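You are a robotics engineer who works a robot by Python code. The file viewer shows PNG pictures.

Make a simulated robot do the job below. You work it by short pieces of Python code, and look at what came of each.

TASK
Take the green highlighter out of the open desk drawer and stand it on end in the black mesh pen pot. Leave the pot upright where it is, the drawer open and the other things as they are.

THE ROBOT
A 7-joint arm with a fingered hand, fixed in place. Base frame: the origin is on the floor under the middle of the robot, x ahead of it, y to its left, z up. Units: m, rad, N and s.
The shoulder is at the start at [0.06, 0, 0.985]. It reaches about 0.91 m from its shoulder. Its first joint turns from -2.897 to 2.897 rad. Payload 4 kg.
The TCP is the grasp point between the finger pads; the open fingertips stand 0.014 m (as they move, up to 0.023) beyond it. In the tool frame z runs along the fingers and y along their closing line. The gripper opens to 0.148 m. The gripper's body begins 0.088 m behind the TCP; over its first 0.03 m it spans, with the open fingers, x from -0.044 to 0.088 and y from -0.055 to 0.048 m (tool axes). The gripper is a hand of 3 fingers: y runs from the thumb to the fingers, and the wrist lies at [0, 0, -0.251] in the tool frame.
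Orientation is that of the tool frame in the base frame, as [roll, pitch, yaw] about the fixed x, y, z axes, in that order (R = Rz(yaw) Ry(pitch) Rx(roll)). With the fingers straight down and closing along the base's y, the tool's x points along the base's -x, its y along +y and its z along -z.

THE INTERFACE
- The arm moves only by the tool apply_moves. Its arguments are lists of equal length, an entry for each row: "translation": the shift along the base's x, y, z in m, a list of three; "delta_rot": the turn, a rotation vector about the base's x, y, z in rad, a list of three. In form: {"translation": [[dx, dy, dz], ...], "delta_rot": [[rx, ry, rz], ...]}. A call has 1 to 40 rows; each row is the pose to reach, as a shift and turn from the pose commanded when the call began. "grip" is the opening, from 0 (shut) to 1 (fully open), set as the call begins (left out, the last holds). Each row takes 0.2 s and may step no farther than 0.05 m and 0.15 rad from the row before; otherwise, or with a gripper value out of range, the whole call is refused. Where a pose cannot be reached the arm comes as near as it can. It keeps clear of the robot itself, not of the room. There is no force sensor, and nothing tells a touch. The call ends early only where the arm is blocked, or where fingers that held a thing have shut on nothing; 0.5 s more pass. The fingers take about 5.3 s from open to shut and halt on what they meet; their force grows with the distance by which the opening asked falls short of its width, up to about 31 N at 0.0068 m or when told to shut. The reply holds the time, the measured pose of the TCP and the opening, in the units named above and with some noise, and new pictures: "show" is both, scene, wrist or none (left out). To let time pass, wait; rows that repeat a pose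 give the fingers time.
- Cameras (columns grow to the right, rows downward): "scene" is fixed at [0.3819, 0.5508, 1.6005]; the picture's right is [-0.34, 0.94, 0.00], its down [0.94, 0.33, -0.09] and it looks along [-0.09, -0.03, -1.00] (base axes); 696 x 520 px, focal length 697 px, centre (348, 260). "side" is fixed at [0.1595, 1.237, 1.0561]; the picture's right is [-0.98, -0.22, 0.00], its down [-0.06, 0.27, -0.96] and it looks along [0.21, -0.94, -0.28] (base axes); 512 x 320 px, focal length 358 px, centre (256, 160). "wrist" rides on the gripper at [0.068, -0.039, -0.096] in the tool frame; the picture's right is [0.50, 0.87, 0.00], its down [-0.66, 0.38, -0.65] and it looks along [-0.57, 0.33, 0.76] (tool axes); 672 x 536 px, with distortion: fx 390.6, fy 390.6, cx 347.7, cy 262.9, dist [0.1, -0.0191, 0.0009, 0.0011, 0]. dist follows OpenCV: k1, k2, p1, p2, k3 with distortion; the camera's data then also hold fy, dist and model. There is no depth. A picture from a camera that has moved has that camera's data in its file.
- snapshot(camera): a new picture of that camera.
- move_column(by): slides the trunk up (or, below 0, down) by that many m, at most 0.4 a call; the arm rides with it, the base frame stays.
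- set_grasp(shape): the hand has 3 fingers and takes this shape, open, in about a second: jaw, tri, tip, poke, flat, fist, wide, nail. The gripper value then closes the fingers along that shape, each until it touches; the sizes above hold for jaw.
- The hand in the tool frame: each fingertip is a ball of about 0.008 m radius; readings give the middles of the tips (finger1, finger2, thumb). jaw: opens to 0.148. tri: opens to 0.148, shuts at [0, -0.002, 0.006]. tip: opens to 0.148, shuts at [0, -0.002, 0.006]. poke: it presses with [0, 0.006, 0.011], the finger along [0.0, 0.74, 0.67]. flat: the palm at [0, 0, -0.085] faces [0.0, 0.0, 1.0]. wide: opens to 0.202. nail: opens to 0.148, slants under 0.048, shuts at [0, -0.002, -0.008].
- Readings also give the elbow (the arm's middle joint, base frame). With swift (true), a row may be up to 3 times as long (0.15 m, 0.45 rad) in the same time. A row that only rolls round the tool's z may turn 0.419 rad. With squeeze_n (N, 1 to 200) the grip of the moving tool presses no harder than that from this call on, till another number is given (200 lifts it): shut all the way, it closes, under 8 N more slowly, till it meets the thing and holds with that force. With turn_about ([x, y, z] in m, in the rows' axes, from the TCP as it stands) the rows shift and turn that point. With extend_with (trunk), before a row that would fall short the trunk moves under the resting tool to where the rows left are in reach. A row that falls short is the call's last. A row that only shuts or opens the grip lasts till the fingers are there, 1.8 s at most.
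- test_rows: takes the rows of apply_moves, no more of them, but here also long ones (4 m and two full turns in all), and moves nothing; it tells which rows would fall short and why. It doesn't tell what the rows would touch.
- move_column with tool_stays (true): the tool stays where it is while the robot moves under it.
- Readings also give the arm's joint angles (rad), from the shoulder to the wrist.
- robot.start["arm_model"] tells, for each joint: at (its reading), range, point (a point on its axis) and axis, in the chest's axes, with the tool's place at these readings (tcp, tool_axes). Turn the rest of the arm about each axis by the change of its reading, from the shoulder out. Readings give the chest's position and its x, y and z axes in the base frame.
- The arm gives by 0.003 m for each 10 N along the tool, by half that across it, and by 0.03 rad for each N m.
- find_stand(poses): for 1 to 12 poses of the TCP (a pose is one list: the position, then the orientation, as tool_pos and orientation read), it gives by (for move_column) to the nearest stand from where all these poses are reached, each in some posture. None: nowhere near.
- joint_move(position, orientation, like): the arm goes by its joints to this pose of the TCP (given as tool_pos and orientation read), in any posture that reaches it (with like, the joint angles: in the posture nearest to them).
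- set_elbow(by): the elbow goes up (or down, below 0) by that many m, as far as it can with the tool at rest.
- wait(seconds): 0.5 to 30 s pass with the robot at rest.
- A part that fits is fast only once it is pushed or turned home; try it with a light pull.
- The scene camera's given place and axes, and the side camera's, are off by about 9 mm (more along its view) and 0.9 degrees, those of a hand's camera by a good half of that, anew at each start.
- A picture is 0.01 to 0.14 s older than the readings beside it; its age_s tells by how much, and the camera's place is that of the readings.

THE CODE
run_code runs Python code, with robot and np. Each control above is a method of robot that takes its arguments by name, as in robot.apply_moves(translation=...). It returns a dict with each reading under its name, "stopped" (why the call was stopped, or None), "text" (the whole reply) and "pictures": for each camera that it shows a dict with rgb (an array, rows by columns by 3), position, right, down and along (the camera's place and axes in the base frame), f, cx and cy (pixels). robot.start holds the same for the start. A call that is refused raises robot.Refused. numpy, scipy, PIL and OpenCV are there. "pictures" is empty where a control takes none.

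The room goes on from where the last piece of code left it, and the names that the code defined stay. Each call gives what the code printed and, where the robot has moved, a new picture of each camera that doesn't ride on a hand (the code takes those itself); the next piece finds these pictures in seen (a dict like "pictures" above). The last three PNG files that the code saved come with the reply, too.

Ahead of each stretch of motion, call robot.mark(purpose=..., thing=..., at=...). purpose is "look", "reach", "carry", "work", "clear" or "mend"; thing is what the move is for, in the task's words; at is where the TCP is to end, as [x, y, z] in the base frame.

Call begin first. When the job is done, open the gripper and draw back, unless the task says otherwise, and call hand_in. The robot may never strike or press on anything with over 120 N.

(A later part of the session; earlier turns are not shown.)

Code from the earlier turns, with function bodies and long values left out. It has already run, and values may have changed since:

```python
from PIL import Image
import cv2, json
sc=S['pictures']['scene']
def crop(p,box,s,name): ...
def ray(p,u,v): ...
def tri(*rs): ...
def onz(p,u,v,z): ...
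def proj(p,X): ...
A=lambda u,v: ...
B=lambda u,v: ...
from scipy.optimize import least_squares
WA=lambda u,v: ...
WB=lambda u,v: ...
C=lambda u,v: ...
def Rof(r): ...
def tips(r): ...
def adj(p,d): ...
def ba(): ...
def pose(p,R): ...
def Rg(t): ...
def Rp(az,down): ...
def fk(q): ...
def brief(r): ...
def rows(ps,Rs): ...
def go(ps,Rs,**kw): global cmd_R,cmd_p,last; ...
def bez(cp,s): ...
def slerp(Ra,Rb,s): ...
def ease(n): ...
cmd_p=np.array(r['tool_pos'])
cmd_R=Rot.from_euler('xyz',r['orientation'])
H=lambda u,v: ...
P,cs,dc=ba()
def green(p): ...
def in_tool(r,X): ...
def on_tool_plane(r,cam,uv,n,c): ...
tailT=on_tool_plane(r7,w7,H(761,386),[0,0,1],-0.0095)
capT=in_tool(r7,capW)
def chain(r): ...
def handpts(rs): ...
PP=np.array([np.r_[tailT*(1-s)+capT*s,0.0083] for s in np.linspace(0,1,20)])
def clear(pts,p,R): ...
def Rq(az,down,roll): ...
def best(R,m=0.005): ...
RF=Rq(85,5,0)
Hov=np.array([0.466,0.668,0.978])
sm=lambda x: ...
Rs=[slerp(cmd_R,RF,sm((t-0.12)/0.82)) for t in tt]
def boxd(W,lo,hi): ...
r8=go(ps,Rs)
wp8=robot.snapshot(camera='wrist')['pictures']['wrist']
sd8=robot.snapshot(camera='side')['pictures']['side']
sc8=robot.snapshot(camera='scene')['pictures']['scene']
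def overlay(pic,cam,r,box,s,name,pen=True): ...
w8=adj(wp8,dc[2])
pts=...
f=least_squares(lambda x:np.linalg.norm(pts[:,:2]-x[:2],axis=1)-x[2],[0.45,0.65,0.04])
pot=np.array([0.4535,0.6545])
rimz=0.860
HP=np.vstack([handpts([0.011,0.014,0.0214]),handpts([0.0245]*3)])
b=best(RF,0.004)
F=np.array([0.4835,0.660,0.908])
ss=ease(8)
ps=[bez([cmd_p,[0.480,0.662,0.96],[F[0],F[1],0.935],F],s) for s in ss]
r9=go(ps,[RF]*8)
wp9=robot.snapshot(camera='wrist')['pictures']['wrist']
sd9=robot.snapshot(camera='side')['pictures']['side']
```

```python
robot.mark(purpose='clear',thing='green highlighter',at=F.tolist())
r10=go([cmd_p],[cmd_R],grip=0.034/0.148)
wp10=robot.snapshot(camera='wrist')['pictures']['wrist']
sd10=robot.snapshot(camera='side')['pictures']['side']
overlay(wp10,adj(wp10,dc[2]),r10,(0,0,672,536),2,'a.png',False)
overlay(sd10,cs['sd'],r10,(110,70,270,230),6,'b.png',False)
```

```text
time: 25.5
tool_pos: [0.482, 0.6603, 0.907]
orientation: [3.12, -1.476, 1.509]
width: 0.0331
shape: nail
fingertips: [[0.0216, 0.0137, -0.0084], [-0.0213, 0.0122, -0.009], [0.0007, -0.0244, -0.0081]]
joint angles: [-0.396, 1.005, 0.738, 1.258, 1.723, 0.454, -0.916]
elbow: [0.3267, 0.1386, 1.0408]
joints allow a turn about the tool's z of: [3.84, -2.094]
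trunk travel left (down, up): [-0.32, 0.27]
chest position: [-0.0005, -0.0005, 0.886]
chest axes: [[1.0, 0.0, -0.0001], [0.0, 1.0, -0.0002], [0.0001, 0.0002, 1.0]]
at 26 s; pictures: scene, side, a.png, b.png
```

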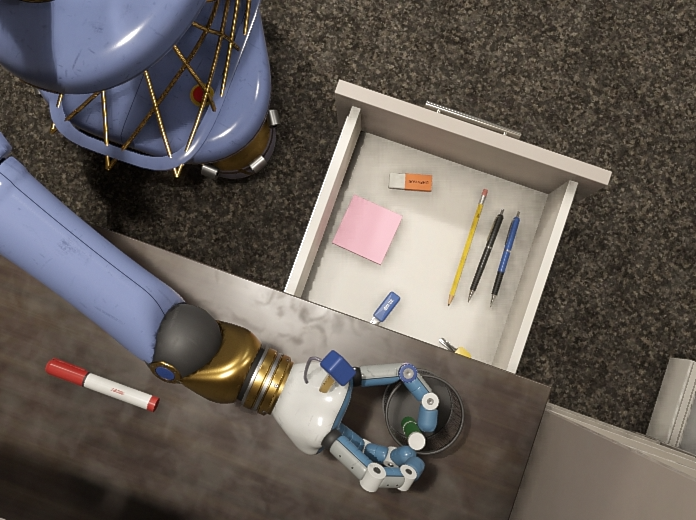

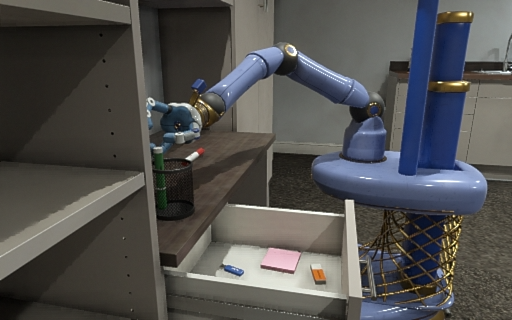

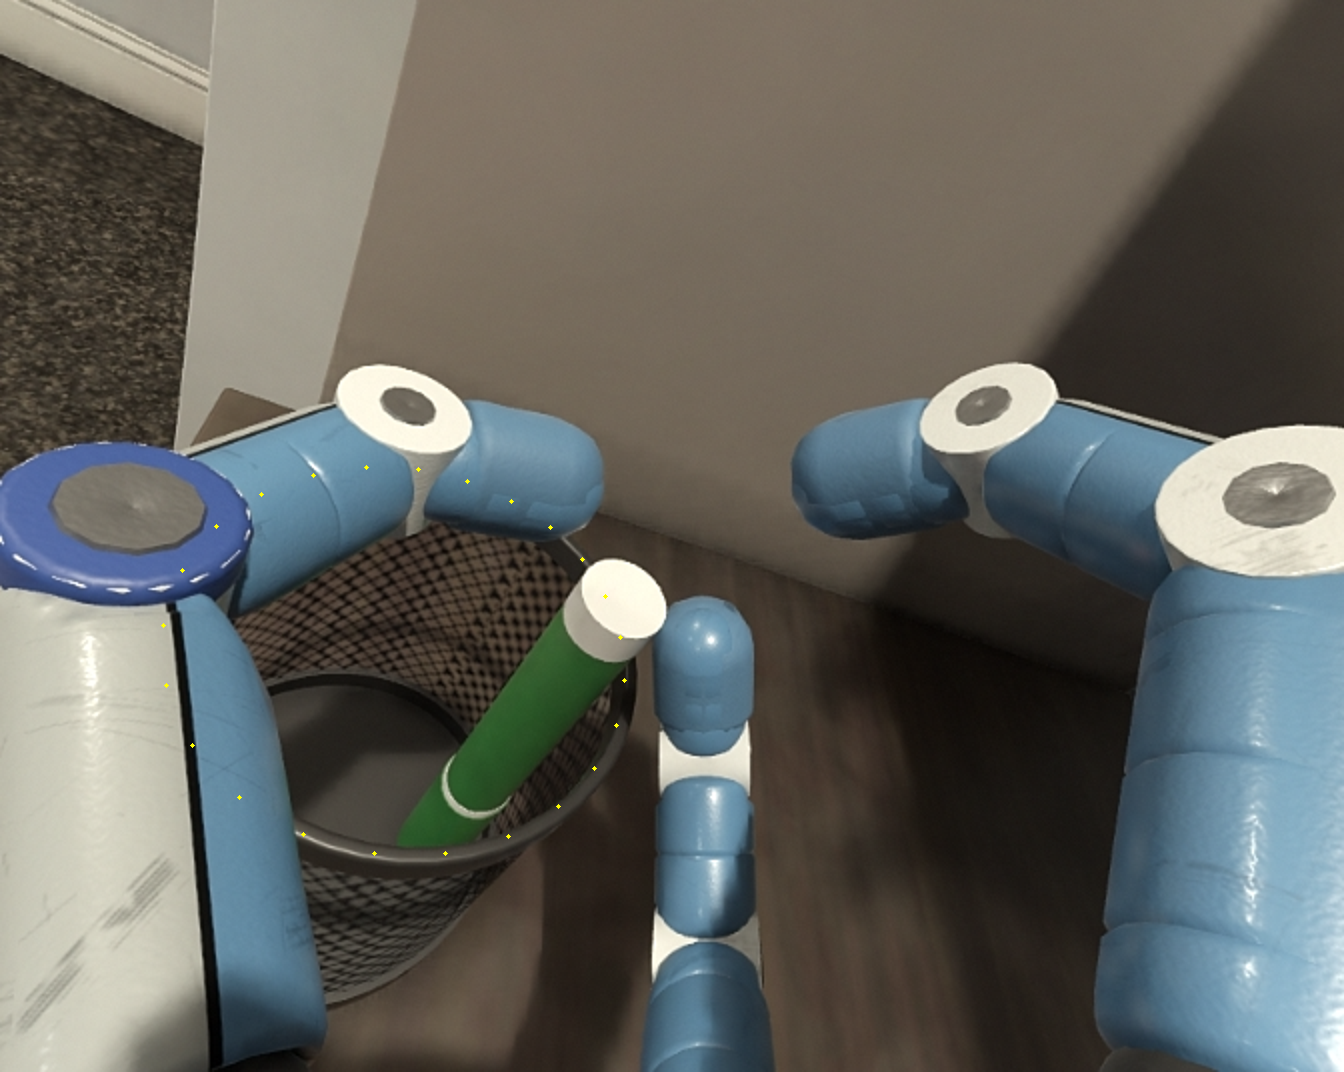

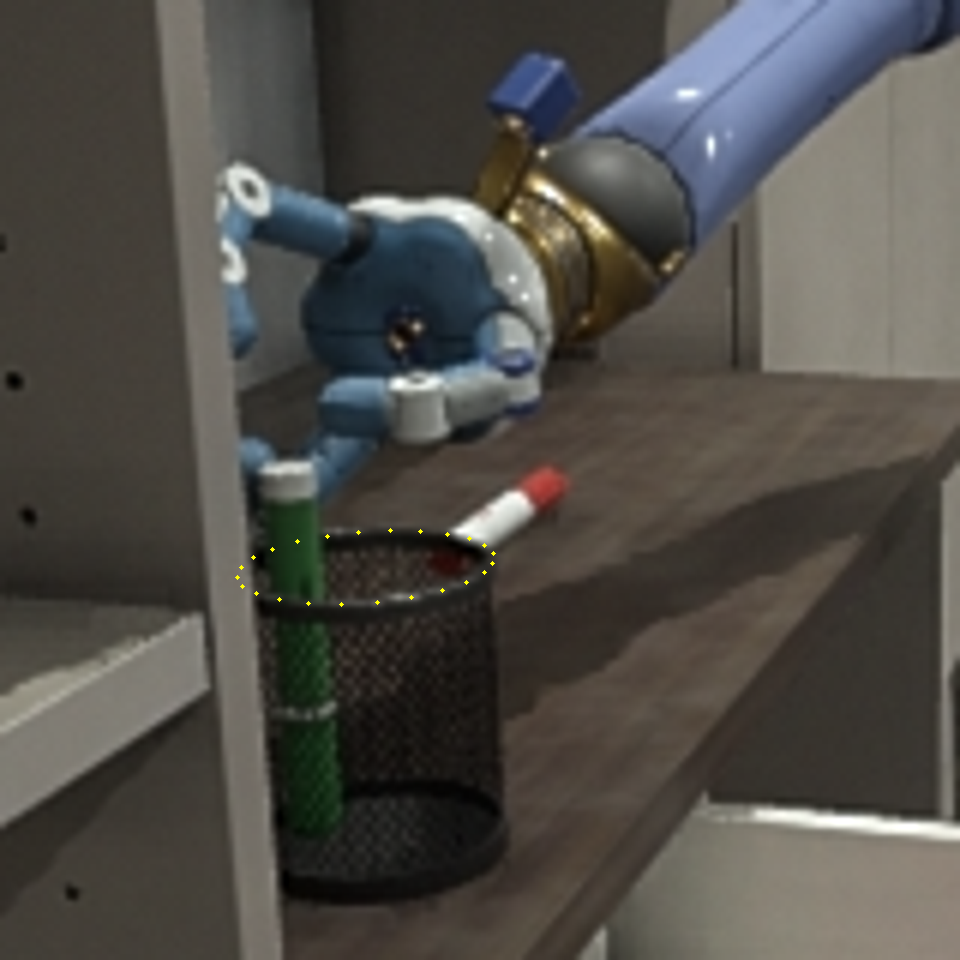

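```python
E=np.array([0.42,0.555,1.04])
n=14;t=np.arange(1,n+1)/n;ss=0.5*t+0.5*np.sin(t*np.pi/2)
ps=[bez([cmd_p,cmd_p+[0.008,0,0.06],[0.475,0.64,1.04],E],s) for s in ss]
tr=robot.test_rows(**rows(ps,[RF]*n));print(tr['text'])
if 'every row is in reach' in tr['text']:
    robot.mark(purpose='clear',thing='green highlighter',at=E.tolist())
    r11=go(ps,[RF]*n,grip=1)
    sd11=robot.snapshot(camera='side')['pictures']['side'];sc11=robot.snapshot(camera='scene')['pictures']['scene']
    crop(sd11,(110,40,290,230),5,'a.png')
    a=np.hstack([sc['rgb'][70:470,280:620],sc11['rgb'][70:470,280:620]])
    Image.fromarray(a).resize((1360,800),Image.BICUBIC).save('b.png')
```

```text
every row is in reach
fingertips at the last pose, as now bent (base frame): [[0.432, 0.548, 1.061], [0.431, 0.543, 1.019], [0.394, 0.549, 1.04]]
time: 28.9
tool_pos: [0.418, 0.5563, 1.0385]
orientation: [3.11, -1.479, 1.518]
width: 0.1479
shape: nail
fingertips: [[0.0709, 0.0412, 0.0061], [-0.0716, 0.0406, 0.0058], [0.0004, -0.0817, 0.0063]]
joint angles: [-0.117, 0.487, 0.822, 1.709, 1.824, 0.546, -0.766]
elbow: [0.2337, 0.047, 1.1716]
joints allow a turn about the tool's z of: [5.236, -2.269]
trunk travel left (down, up): [-0.32, 0.27]
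chest position: [-0.0006, -0.0006, 0.886]
chest axes: [[1.0, 0.0, 0.0], [0.0, 1.0, -0.0001], [0.0, 0.0001, 1.0]]
at 29 s; pictures: scene, side, a.png, b.png
```

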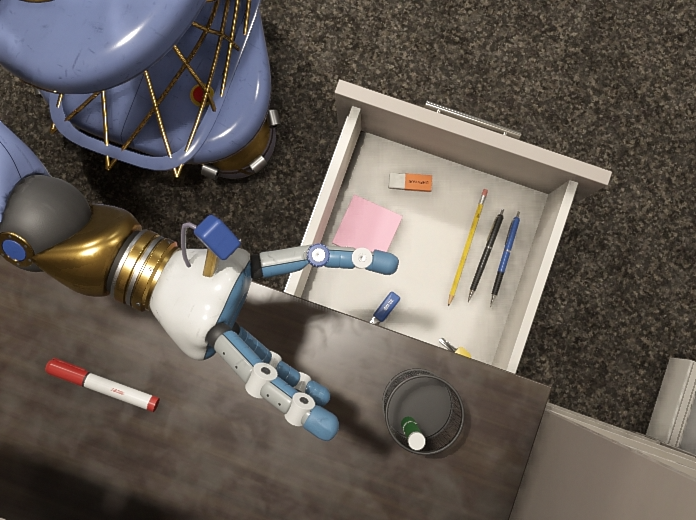

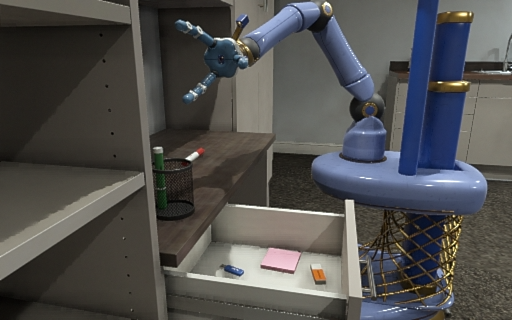

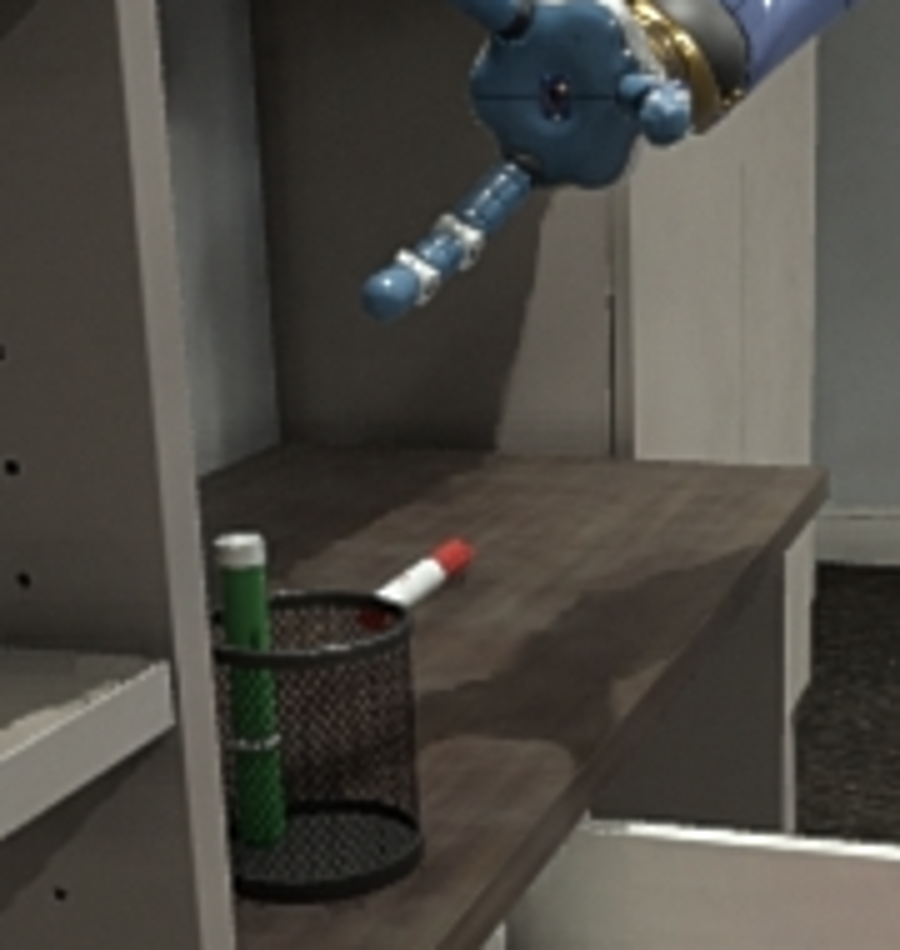

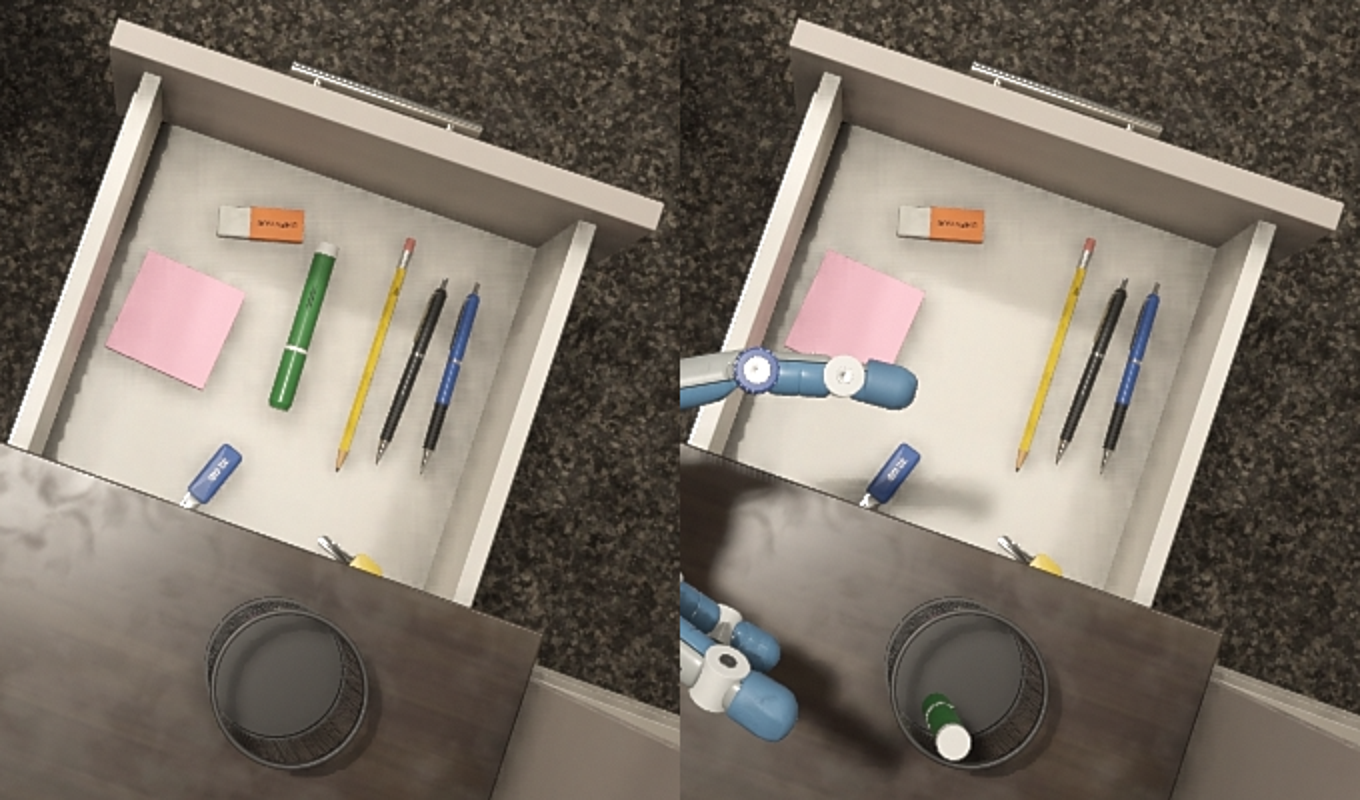

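Request:
hand_in()

```text
Handed in.
```

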